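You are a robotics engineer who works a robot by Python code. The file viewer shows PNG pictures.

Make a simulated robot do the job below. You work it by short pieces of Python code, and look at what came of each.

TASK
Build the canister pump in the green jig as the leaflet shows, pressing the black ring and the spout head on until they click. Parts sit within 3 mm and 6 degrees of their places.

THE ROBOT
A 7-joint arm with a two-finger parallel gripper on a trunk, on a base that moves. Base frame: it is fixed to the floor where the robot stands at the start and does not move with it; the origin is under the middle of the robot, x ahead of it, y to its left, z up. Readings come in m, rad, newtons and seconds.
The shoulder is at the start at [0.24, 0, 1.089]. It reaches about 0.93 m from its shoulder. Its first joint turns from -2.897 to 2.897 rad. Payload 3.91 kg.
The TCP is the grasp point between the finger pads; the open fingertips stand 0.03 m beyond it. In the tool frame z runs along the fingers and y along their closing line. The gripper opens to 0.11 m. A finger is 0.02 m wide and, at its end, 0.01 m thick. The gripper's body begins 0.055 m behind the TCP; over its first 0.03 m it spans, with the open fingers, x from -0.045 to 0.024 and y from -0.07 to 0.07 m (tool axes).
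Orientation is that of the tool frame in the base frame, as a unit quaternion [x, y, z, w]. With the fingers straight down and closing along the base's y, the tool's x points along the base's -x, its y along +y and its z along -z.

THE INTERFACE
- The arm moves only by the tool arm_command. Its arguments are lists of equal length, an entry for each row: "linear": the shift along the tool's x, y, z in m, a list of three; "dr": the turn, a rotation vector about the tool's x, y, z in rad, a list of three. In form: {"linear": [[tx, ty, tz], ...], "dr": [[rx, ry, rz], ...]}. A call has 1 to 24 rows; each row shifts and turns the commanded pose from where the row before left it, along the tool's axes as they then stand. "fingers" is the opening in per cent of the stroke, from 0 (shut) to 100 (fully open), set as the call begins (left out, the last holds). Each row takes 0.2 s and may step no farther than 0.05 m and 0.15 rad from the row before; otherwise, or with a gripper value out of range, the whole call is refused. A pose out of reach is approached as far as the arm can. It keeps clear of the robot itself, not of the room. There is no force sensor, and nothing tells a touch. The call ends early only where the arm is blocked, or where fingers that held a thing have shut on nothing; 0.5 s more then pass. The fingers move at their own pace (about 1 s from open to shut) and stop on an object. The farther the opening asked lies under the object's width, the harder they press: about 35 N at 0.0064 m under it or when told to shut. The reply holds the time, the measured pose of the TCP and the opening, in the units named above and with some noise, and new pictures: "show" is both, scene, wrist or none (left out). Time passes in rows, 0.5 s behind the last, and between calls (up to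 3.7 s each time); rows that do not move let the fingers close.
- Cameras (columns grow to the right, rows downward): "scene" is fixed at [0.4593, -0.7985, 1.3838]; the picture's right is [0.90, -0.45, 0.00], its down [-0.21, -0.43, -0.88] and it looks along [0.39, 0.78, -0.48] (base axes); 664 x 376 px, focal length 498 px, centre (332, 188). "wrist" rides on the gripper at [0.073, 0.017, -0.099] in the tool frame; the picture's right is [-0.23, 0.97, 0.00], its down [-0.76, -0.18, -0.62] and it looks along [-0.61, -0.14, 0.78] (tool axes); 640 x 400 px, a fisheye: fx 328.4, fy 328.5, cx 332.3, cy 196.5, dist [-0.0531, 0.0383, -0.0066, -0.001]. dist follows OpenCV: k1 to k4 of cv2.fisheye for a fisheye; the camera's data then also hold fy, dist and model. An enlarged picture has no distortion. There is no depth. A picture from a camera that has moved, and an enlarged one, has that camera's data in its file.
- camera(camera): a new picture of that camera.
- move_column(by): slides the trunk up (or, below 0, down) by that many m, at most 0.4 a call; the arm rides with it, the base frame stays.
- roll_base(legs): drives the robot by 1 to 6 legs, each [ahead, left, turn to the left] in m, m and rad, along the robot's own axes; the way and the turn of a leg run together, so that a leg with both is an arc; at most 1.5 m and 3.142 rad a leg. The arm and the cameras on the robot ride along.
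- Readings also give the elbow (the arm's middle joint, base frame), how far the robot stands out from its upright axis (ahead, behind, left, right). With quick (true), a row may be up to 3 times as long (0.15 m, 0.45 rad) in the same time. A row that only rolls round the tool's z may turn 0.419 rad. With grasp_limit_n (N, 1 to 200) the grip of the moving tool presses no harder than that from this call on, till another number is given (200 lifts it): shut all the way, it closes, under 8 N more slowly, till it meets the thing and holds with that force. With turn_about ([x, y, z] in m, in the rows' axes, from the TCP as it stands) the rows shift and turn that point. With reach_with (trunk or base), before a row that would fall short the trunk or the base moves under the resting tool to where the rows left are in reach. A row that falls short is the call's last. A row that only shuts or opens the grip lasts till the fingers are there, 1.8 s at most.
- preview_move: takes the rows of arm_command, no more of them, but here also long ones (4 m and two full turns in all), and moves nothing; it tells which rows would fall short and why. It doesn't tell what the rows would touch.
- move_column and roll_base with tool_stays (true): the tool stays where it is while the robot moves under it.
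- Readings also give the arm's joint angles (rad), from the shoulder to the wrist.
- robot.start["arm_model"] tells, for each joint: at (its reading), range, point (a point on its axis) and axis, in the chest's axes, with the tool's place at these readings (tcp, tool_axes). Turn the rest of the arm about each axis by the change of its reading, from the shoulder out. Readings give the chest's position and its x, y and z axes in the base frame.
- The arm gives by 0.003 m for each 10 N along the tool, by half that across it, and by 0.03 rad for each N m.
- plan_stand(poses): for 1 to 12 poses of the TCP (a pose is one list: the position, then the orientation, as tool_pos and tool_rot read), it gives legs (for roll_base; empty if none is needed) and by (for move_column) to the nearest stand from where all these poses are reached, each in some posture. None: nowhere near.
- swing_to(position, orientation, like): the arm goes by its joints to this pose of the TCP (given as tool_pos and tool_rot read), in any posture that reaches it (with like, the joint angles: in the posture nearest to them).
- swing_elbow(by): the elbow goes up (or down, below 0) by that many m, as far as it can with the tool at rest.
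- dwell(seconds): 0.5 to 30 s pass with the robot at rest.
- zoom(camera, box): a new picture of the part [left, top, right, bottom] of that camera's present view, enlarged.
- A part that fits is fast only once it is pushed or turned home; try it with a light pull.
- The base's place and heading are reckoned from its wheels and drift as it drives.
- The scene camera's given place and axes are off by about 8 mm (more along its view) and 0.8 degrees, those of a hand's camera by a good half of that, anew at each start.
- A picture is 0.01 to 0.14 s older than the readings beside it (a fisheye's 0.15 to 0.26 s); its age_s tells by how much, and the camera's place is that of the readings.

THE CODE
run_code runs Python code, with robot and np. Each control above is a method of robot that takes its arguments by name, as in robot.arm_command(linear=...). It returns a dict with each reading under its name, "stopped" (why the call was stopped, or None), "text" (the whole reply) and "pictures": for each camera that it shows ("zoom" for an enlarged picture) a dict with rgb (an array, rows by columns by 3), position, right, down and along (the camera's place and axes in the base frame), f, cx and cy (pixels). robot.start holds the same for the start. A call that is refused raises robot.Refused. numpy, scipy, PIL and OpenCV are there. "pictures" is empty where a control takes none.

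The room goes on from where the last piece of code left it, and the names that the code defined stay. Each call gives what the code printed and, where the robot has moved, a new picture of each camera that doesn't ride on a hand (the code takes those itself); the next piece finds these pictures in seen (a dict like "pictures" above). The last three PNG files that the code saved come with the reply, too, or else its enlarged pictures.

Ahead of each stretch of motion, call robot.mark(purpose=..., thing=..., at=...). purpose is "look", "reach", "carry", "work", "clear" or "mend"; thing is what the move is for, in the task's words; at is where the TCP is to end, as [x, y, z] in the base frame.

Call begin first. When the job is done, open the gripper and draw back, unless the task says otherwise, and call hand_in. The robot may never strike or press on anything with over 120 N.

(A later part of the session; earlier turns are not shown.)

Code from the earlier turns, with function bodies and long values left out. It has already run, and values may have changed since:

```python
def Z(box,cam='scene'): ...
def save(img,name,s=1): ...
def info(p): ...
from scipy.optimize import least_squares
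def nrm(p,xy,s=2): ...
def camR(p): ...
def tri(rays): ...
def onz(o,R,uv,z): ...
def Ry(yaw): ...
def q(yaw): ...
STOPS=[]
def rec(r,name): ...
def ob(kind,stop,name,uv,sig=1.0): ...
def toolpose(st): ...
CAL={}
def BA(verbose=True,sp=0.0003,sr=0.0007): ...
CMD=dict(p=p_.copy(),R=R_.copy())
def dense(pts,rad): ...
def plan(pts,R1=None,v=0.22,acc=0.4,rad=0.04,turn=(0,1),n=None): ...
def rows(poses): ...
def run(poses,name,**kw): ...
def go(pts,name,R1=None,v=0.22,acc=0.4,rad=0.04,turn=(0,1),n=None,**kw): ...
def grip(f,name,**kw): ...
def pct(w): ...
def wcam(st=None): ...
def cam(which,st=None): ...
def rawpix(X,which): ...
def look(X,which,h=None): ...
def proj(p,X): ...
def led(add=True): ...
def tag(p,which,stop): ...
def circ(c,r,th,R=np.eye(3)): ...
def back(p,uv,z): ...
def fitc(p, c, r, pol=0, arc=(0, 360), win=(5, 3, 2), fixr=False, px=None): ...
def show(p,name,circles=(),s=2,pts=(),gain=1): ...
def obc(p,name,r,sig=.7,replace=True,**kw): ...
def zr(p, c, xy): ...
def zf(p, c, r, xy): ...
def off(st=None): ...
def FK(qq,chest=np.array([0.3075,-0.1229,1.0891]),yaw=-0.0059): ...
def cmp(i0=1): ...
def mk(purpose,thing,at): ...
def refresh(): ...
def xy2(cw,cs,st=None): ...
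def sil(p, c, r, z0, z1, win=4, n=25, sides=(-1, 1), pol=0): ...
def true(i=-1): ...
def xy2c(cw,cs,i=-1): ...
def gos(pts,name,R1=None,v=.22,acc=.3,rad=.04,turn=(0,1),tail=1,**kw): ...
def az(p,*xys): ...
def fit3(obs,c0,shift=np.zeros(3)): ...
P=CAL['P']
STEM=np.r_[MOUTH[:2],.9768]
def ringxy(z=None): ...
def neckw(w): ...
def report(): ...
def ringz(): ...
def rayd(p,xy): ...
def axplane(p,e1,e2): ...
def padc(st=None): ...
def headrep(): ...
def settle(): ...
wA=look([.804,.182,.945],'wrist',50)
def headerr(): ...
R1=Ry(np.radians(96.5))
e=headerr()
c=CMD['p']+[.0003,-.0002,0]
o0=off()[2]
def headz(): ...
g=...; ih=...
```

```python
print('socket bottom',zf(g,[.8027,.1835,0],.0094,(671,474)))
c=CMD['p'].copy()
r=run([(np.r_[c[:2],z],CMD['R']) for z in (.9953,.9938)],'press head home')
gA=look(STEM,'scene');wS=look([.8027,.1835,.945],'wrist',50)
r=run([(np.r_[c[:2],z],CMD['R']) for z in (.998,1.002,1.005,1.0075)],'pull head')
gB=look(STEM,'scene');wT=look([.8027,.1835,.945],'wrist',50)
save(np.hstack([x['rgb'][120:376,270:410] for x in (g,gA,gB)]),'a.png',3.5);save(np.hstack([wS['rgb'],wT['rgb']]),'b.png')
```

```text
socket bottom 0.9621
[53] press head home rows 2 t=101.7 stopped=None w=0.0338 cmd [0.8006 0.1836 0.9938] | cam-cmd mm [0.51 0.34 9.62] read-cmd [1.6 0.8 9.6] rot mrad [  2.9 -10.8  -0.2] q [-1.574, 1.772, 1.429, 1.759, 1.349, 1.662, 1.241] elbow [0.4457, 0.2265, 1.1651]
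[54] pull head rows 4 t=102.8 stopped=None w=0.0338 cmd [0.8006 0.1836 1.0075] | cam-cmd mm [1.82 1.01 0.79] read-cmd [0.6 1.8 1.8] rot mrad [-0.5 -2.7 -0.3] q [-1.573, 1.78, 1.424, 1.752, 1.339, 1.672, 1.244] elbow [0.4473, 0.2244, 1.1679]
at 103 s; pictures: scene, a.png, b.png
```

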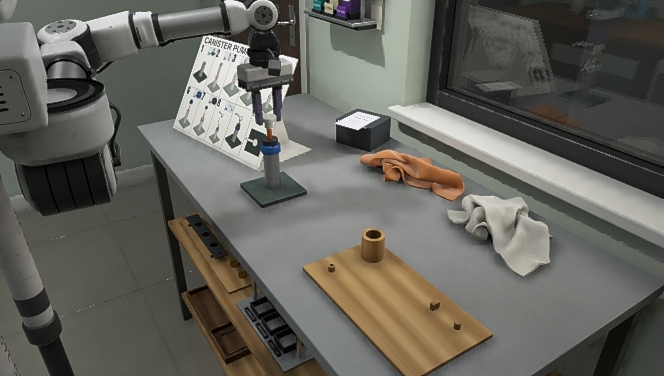

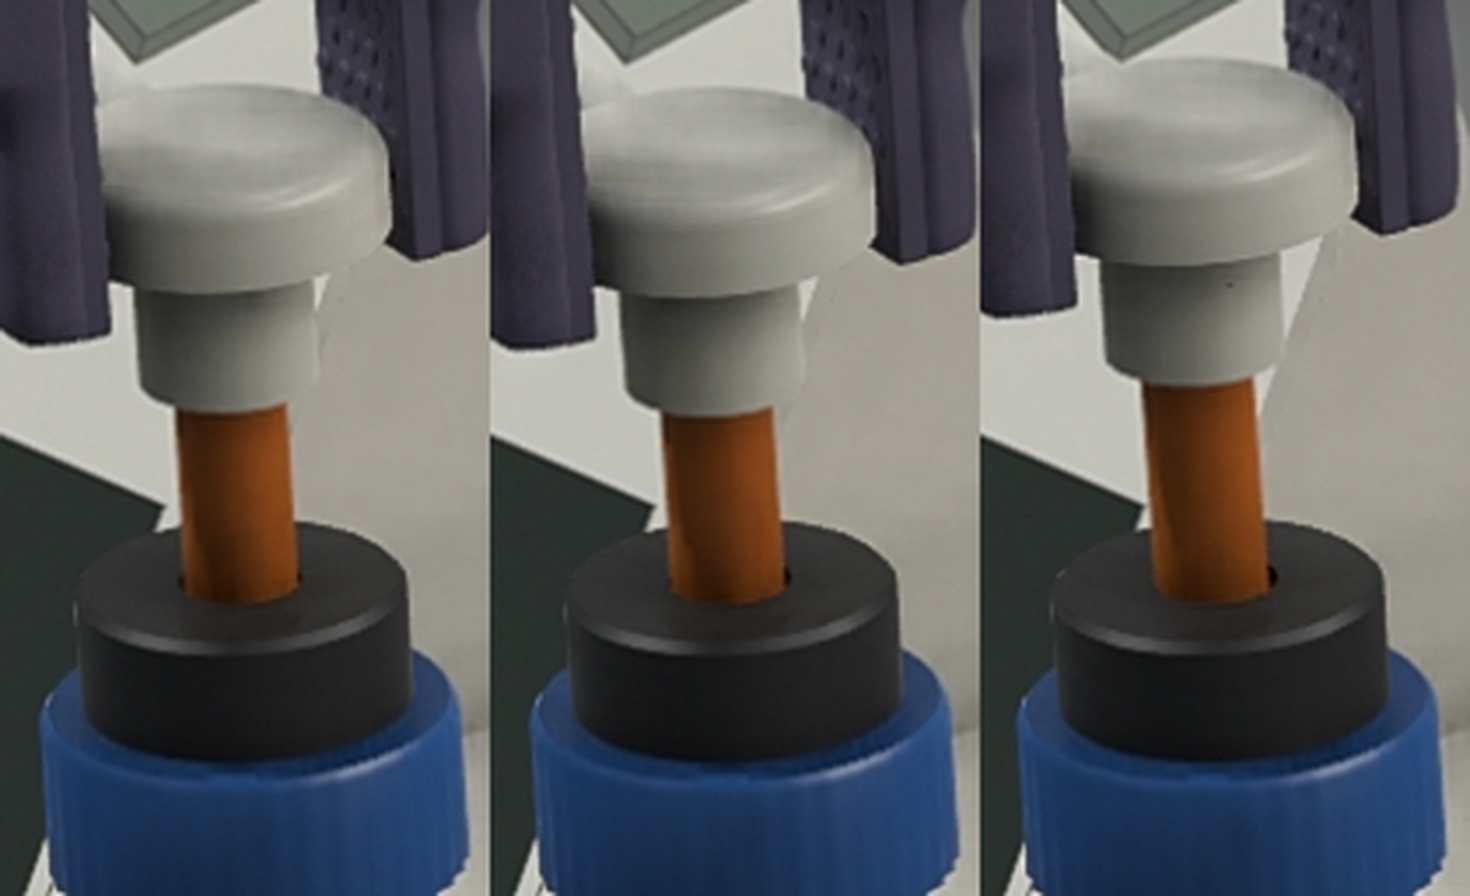

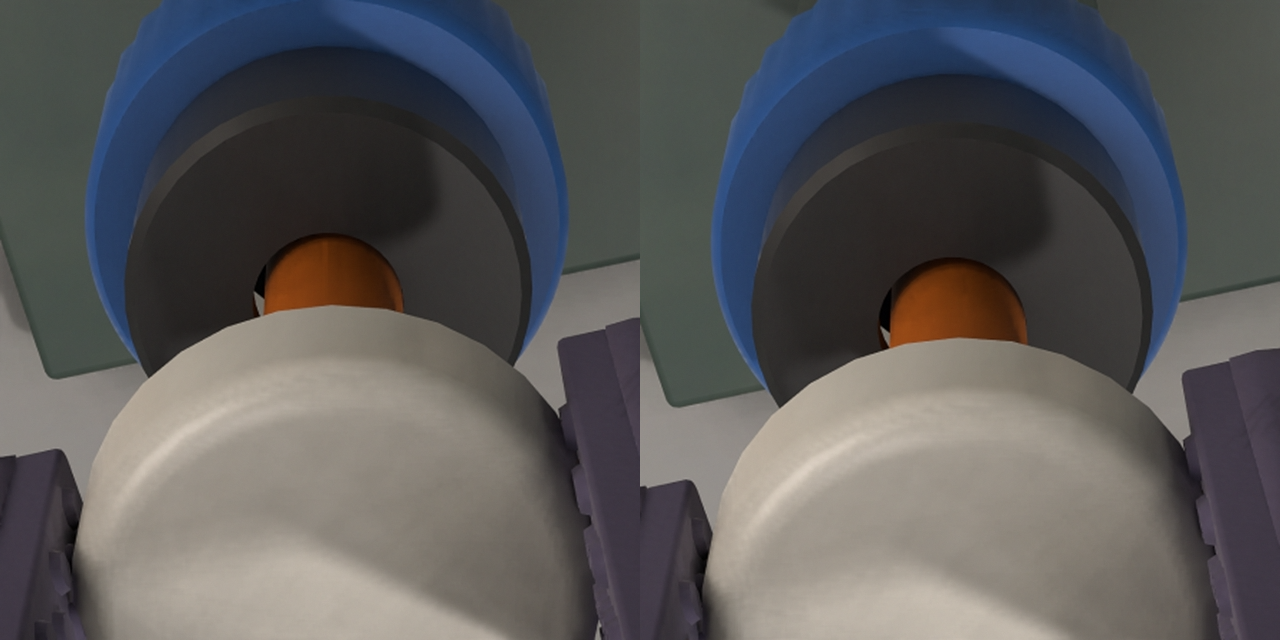

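```python
c=CMD['p']+[.0008,0,0]
r=run([(np.r_[c[:2],z],CMD['R']) for z in (1.0105,1.014,1.0175,1.0205,1.0222,1.0226)],'pull head 2')
gC=look(STEM,'scene');show(gC,'a.png',[(STEM,.005)]);headz();show(gC,'b.png',[(STEM,.005)])
```

```text
[55] pull head 2 rows 6 t=104.2 stopped=None w=0.0338 cmd [0.8014 0.1836 1.0226] | cam-cmd mm [1.56 0.22 0.54] read-cmd [1.8 1.7 1.3] rot mrad [-2.3 -0.6 -1. ] q [-1.566, 1.799, 1.403, 1.733, 1.316, 1.693, 1.25] elbow [0.449, 0.2246, 1.179]
   fit wrist c=[0.803  0.1832 0.9983] r=17.80 inl=0.94
in hand [  0.0641  -0.5972 -24.8   ]
at 104 s; pictures: scene, a.png, b.png
```

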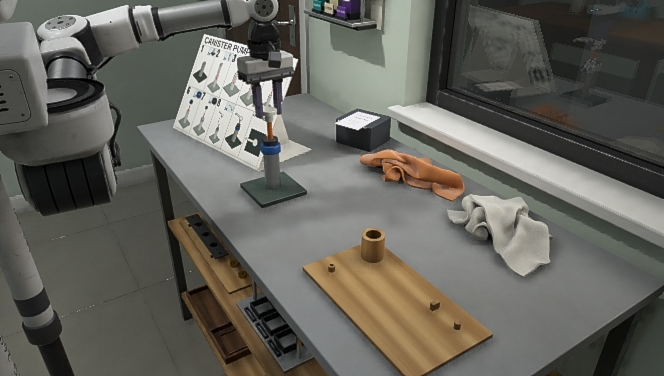

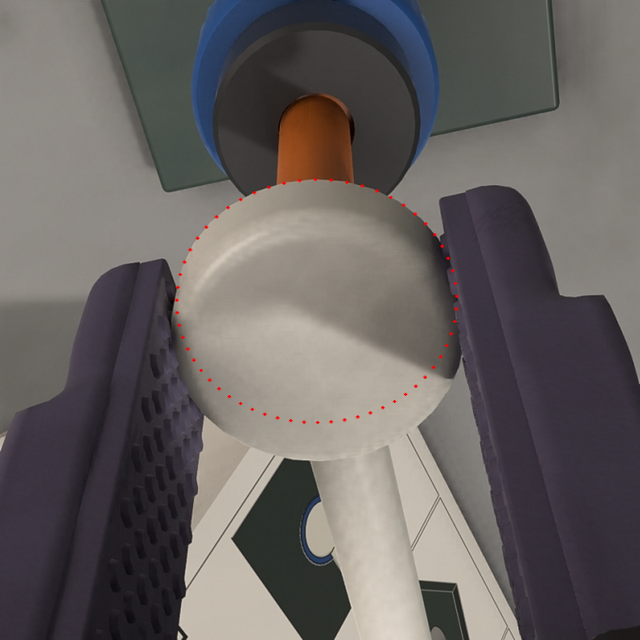

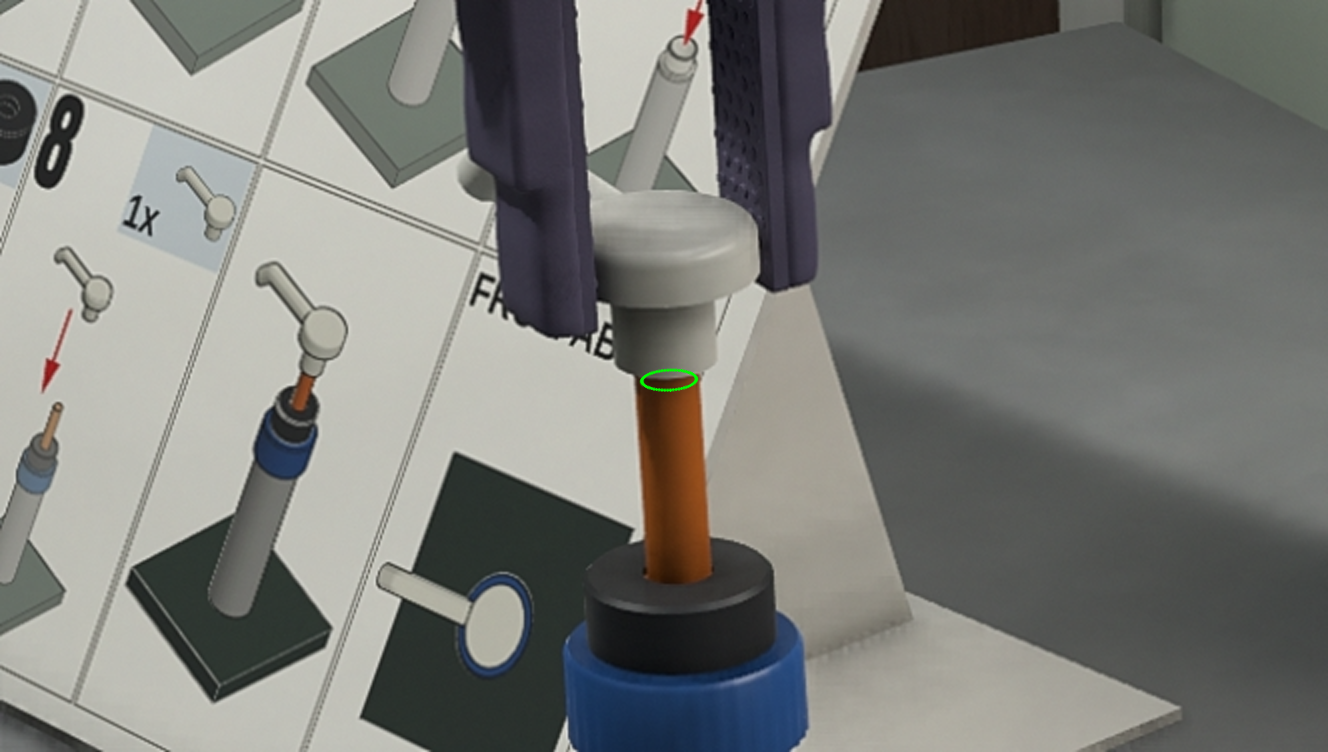

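```python
c=CMD['p']+[-.0004,0,0]
r=run([(np.r_[c[:2],z],CMD['R']) for z in (1.020,1.016,1.0115,1.0075,1.0048,1.0033,1.0030)],'head down')
ih,g=headz();w=look(toolpose(STOPS[-1])[0]+[0,.0,-.02],'wrist',110);show(w,'a.png')
```

```text
[56] head down rows 7 t=105.7 stopped=None w=0.0338 cmd [0.801  0.1836 1.003 ] | cam-cmd mm [2.49 0.53 2.18] read-cmd [1.3 3.7 2.6] rot mrad [ 0.7 -3.   0.5] q [-1.571, 1.775, 1.429, 1.752, 1.342, 1.669, 1.244] elbow [0.444, 0.23, 1.1674]
   fit wrist c=[0.8036 0.1836 0.9804] r=17.80 inl=0.96
in hand [  0.1129  -0.5392 -24.8   ]
at 106 s; pictures: scene, b.png, a.png
```

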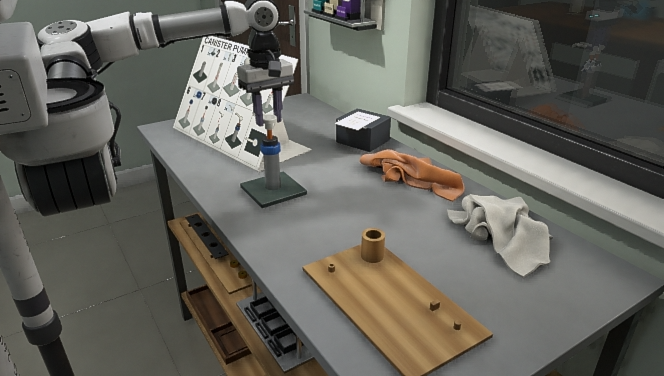

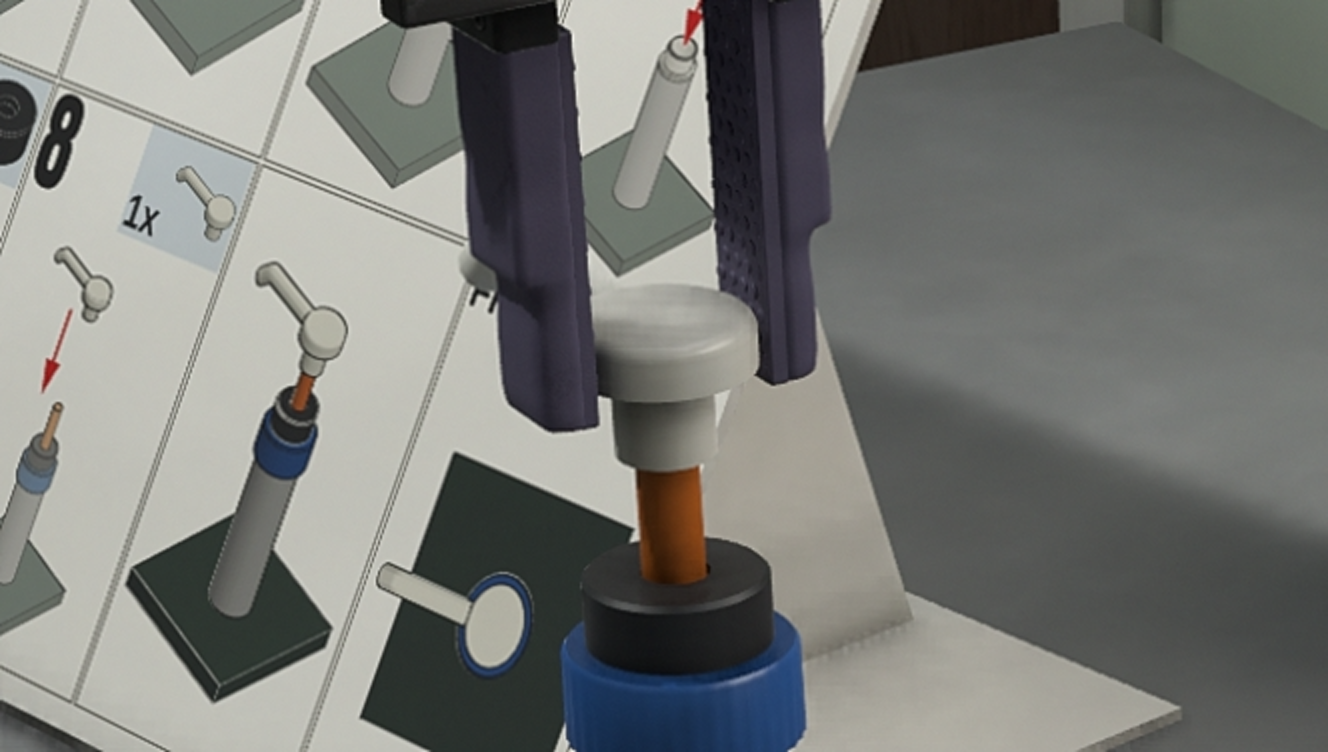

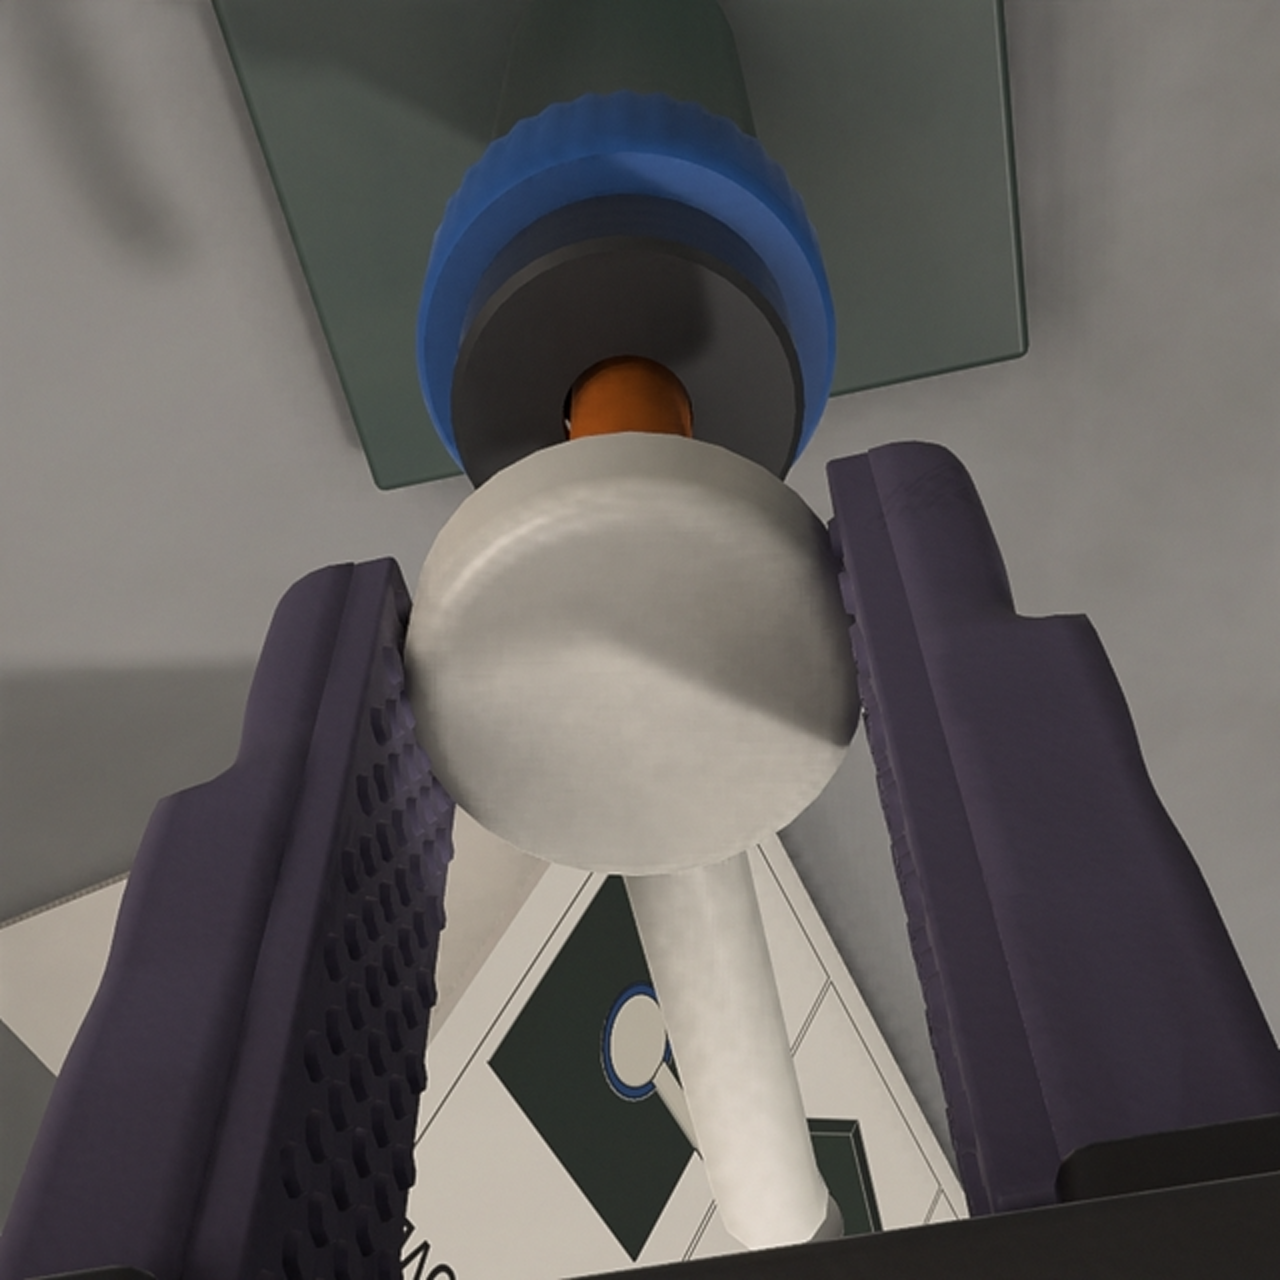

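```python
o,n=axplane(w,((622,875),(722,1220)),((745,853),(826,1190)));d=np.cross(n,[0,0,1]);d*=np.sign(d[1]);a=np.degrees(np.arctan2(-d[0],d[1]));print('spout',a);assert abs(a-5.85)<2
c=CMD['p'].copy();mk('clear','spout head',[.77,.11,1.10])
r=grip(pct(.06),'release head')
r=go([[c[0],c[1],1.065],[.77,.11,1.10]],'drawn back',rad=.03,v=.2,acc=.3)
settle()
w=look([.80,.2,.93],'wrist',95);g=look([.80,.19,.95],'scene');g2=look([.80,.19,.89],'scene',52)
show(w,'a.png');show(g,'b.png');show(g2,'c.png',pts=[P[k] for k in('jL','jN','jR','jF')])
```

```text
spout 6.3323985654146
[57] release head rows 1 t=106.7 stopped=None w=0.0599 cmd [0.801  0.1836 1.003 ] | cam-cmd mm [2.49 0.12 1.17] read-cmd [ 1.8  2.9 -1. ] rot mrad [ 0.7 -2.6 -0.1] q [-1.573, 1.775, 1.431, 1.754, 1.344, 1.667, 1.244] elbow [0.444, 0.23, 1.1674]
[58] drawn back rows 7 t=108.5 stopped=None w=0.0599 cmd [0.77 0.11 1.1 ] | cam-cmd mm [4.73 0.39 2.01] read-cmd [2.7 1.6 0.6] rot mrad [ 2.4 -3.1 -1.2] q [-1.595, 1.913, 1.234, 1.869, 1.138, 1.77, 1.073] elbow [0.4365, 0.2118, 1.2194]
59 dwell fk [2.5 2.1 1.5] [ 0.5 -1.9  0.6] cam [5.  0.6 1.8] [ 1.3 -2.5 -1.2] read [2.9 1.8 0.5] [ 0.2 -2.8 -0.3] [0.3084, -0.1225, 1.0884] []
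at 109 s; pictures: scene, a.png, b.png, c.png
```

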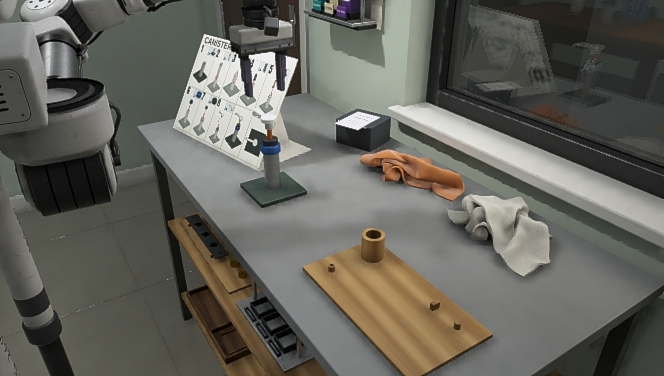

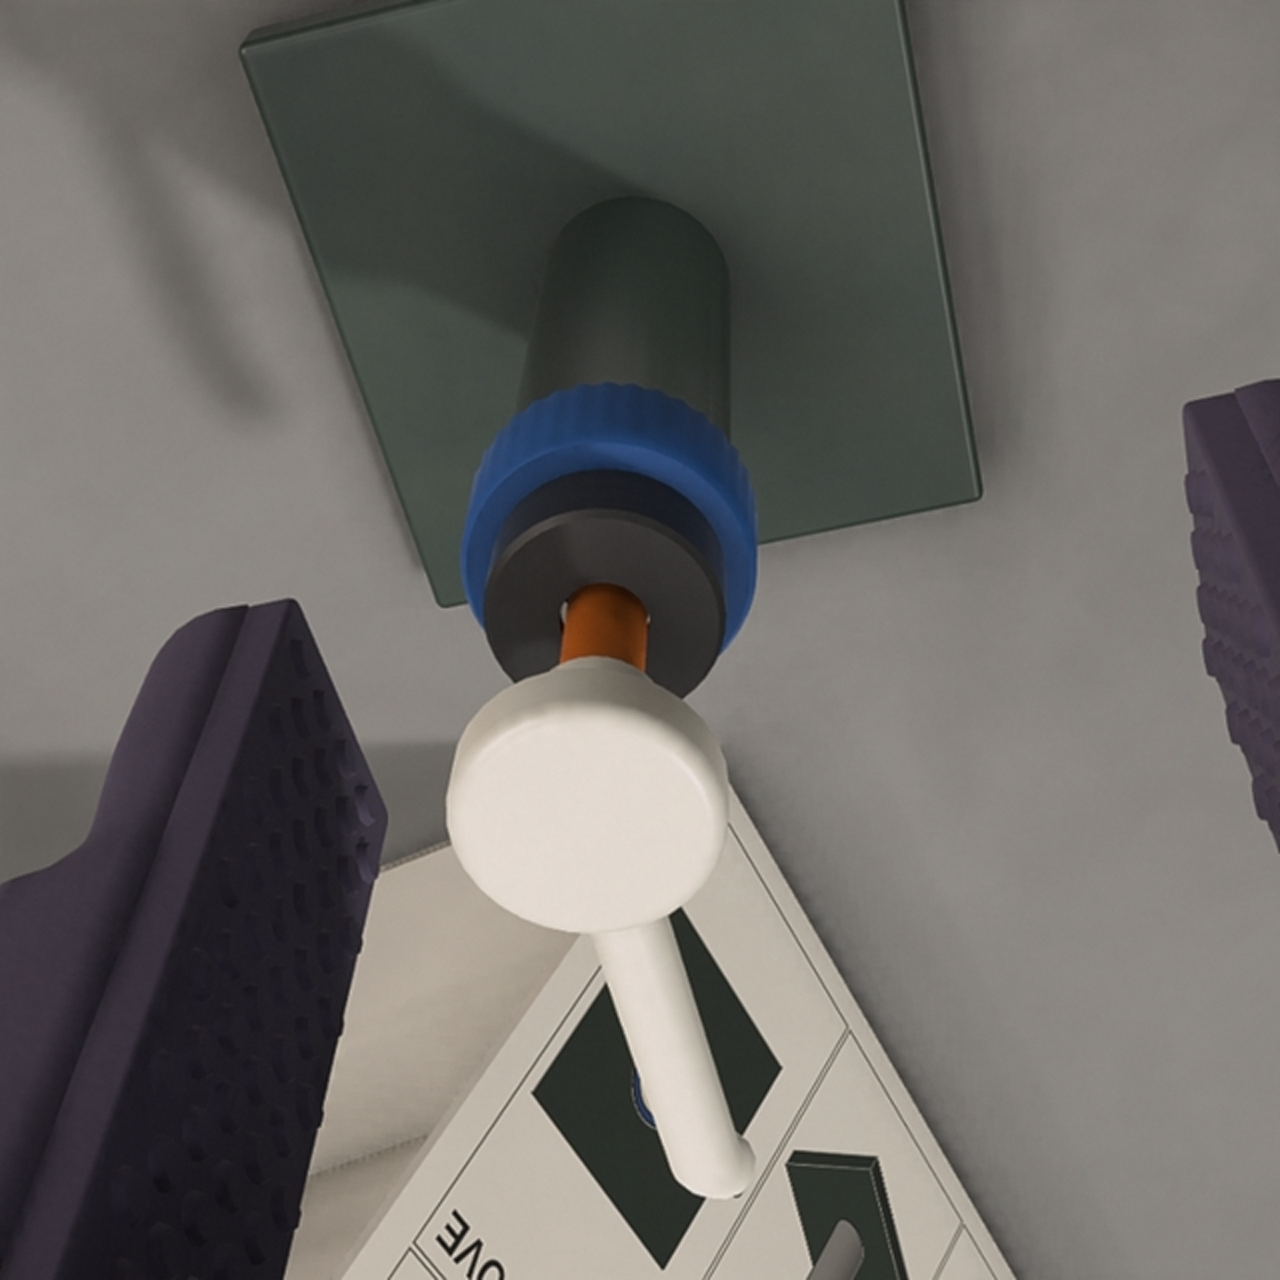

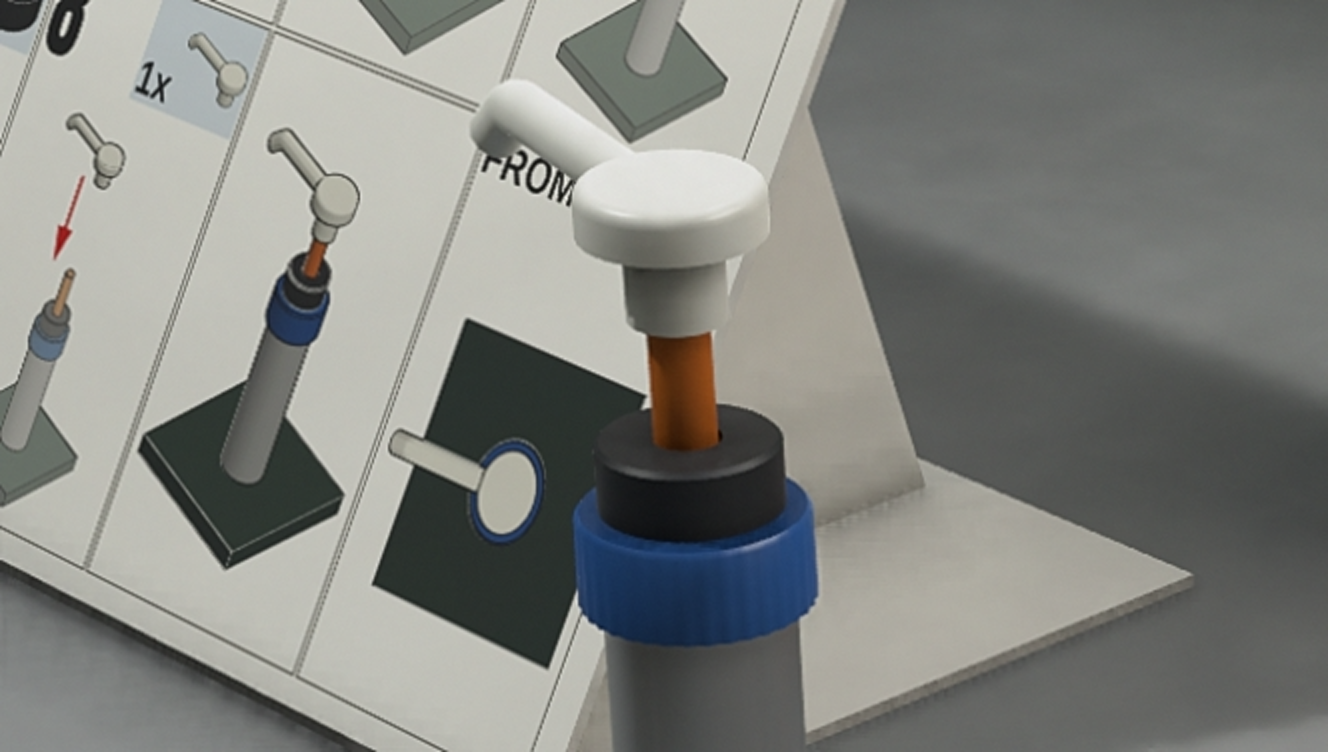

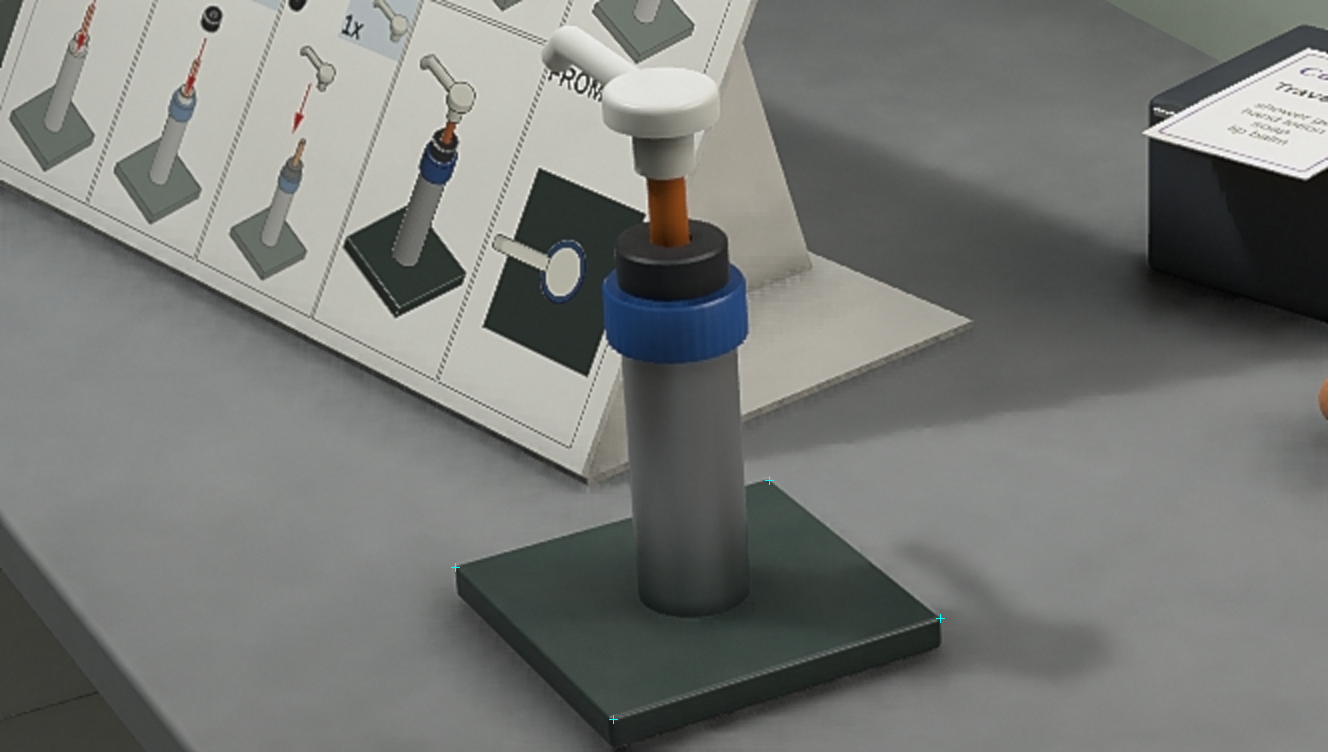

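```python
o,n=axplane(w,((593,935),(672,1170)),((667,917),(737,1130)));d=np.cross(n,[0,0,1]);d*=np.sign(d[1]);print('spout',np.degrees(np.arctan2(-d[0],d[1])))
X=back(w,np.array([[240,50],[438,604],[907,0],[983,493]])/2,.812)
for v in (X[1]-X[0],X[3]-X[2]): print('jig side',np.degrees(np.arctan2(-v[0],v[1])))
A=[.8025,.1835,0];print('socket bottom',zf(g,A,.0094,(679,338)),'ring top',zr(g,A,(689,438)),'collar bottom',zf(g,A,.0225,(698,646)),'head lateral',zr(g,A,(671,215)))
for k,c_,r_,px in (('ring',[0,0,.9386],.0168,(604,615)),('head',[0,0,.9795],.0178,(591,772))): fitc(w,c_,r_,px=px,arc=(-75,75),win=(5,3,2),fixr=True)
src=np.float32([[420,26],[660,120],[571,446],[312,316]])/2
gl=Z([200,100,275,170]);save(gl['rgb'],'a.png',2)
```

```text
spout 5.927896618278026
jig side 5.6845728853420106
jig side 5.4744537889563984
socket bottom 0.9626 ring top (np.float64(0.9386), -0.14) collar bottom 0.9063 head lateral (np.float64(0.983), -0.74)
   fit wrist c=[0.8048 0.1832 0.9386] r=16.80 inl=0.58
   fit wrist c=[0.8045 0.1838 0.9795] r=17.80 inl=0.17
at 109 s; pictures: a.png
```

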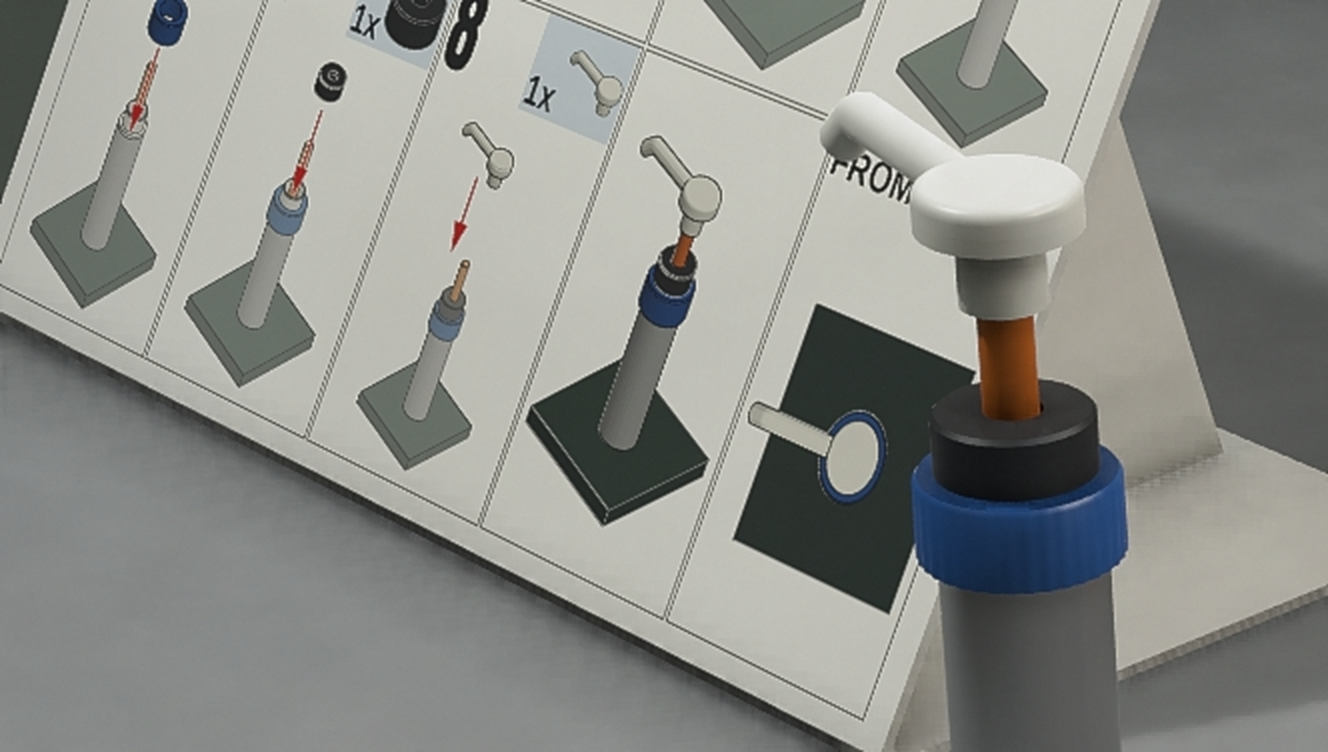

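Request:
hand_in()

```text
Handed in.
```

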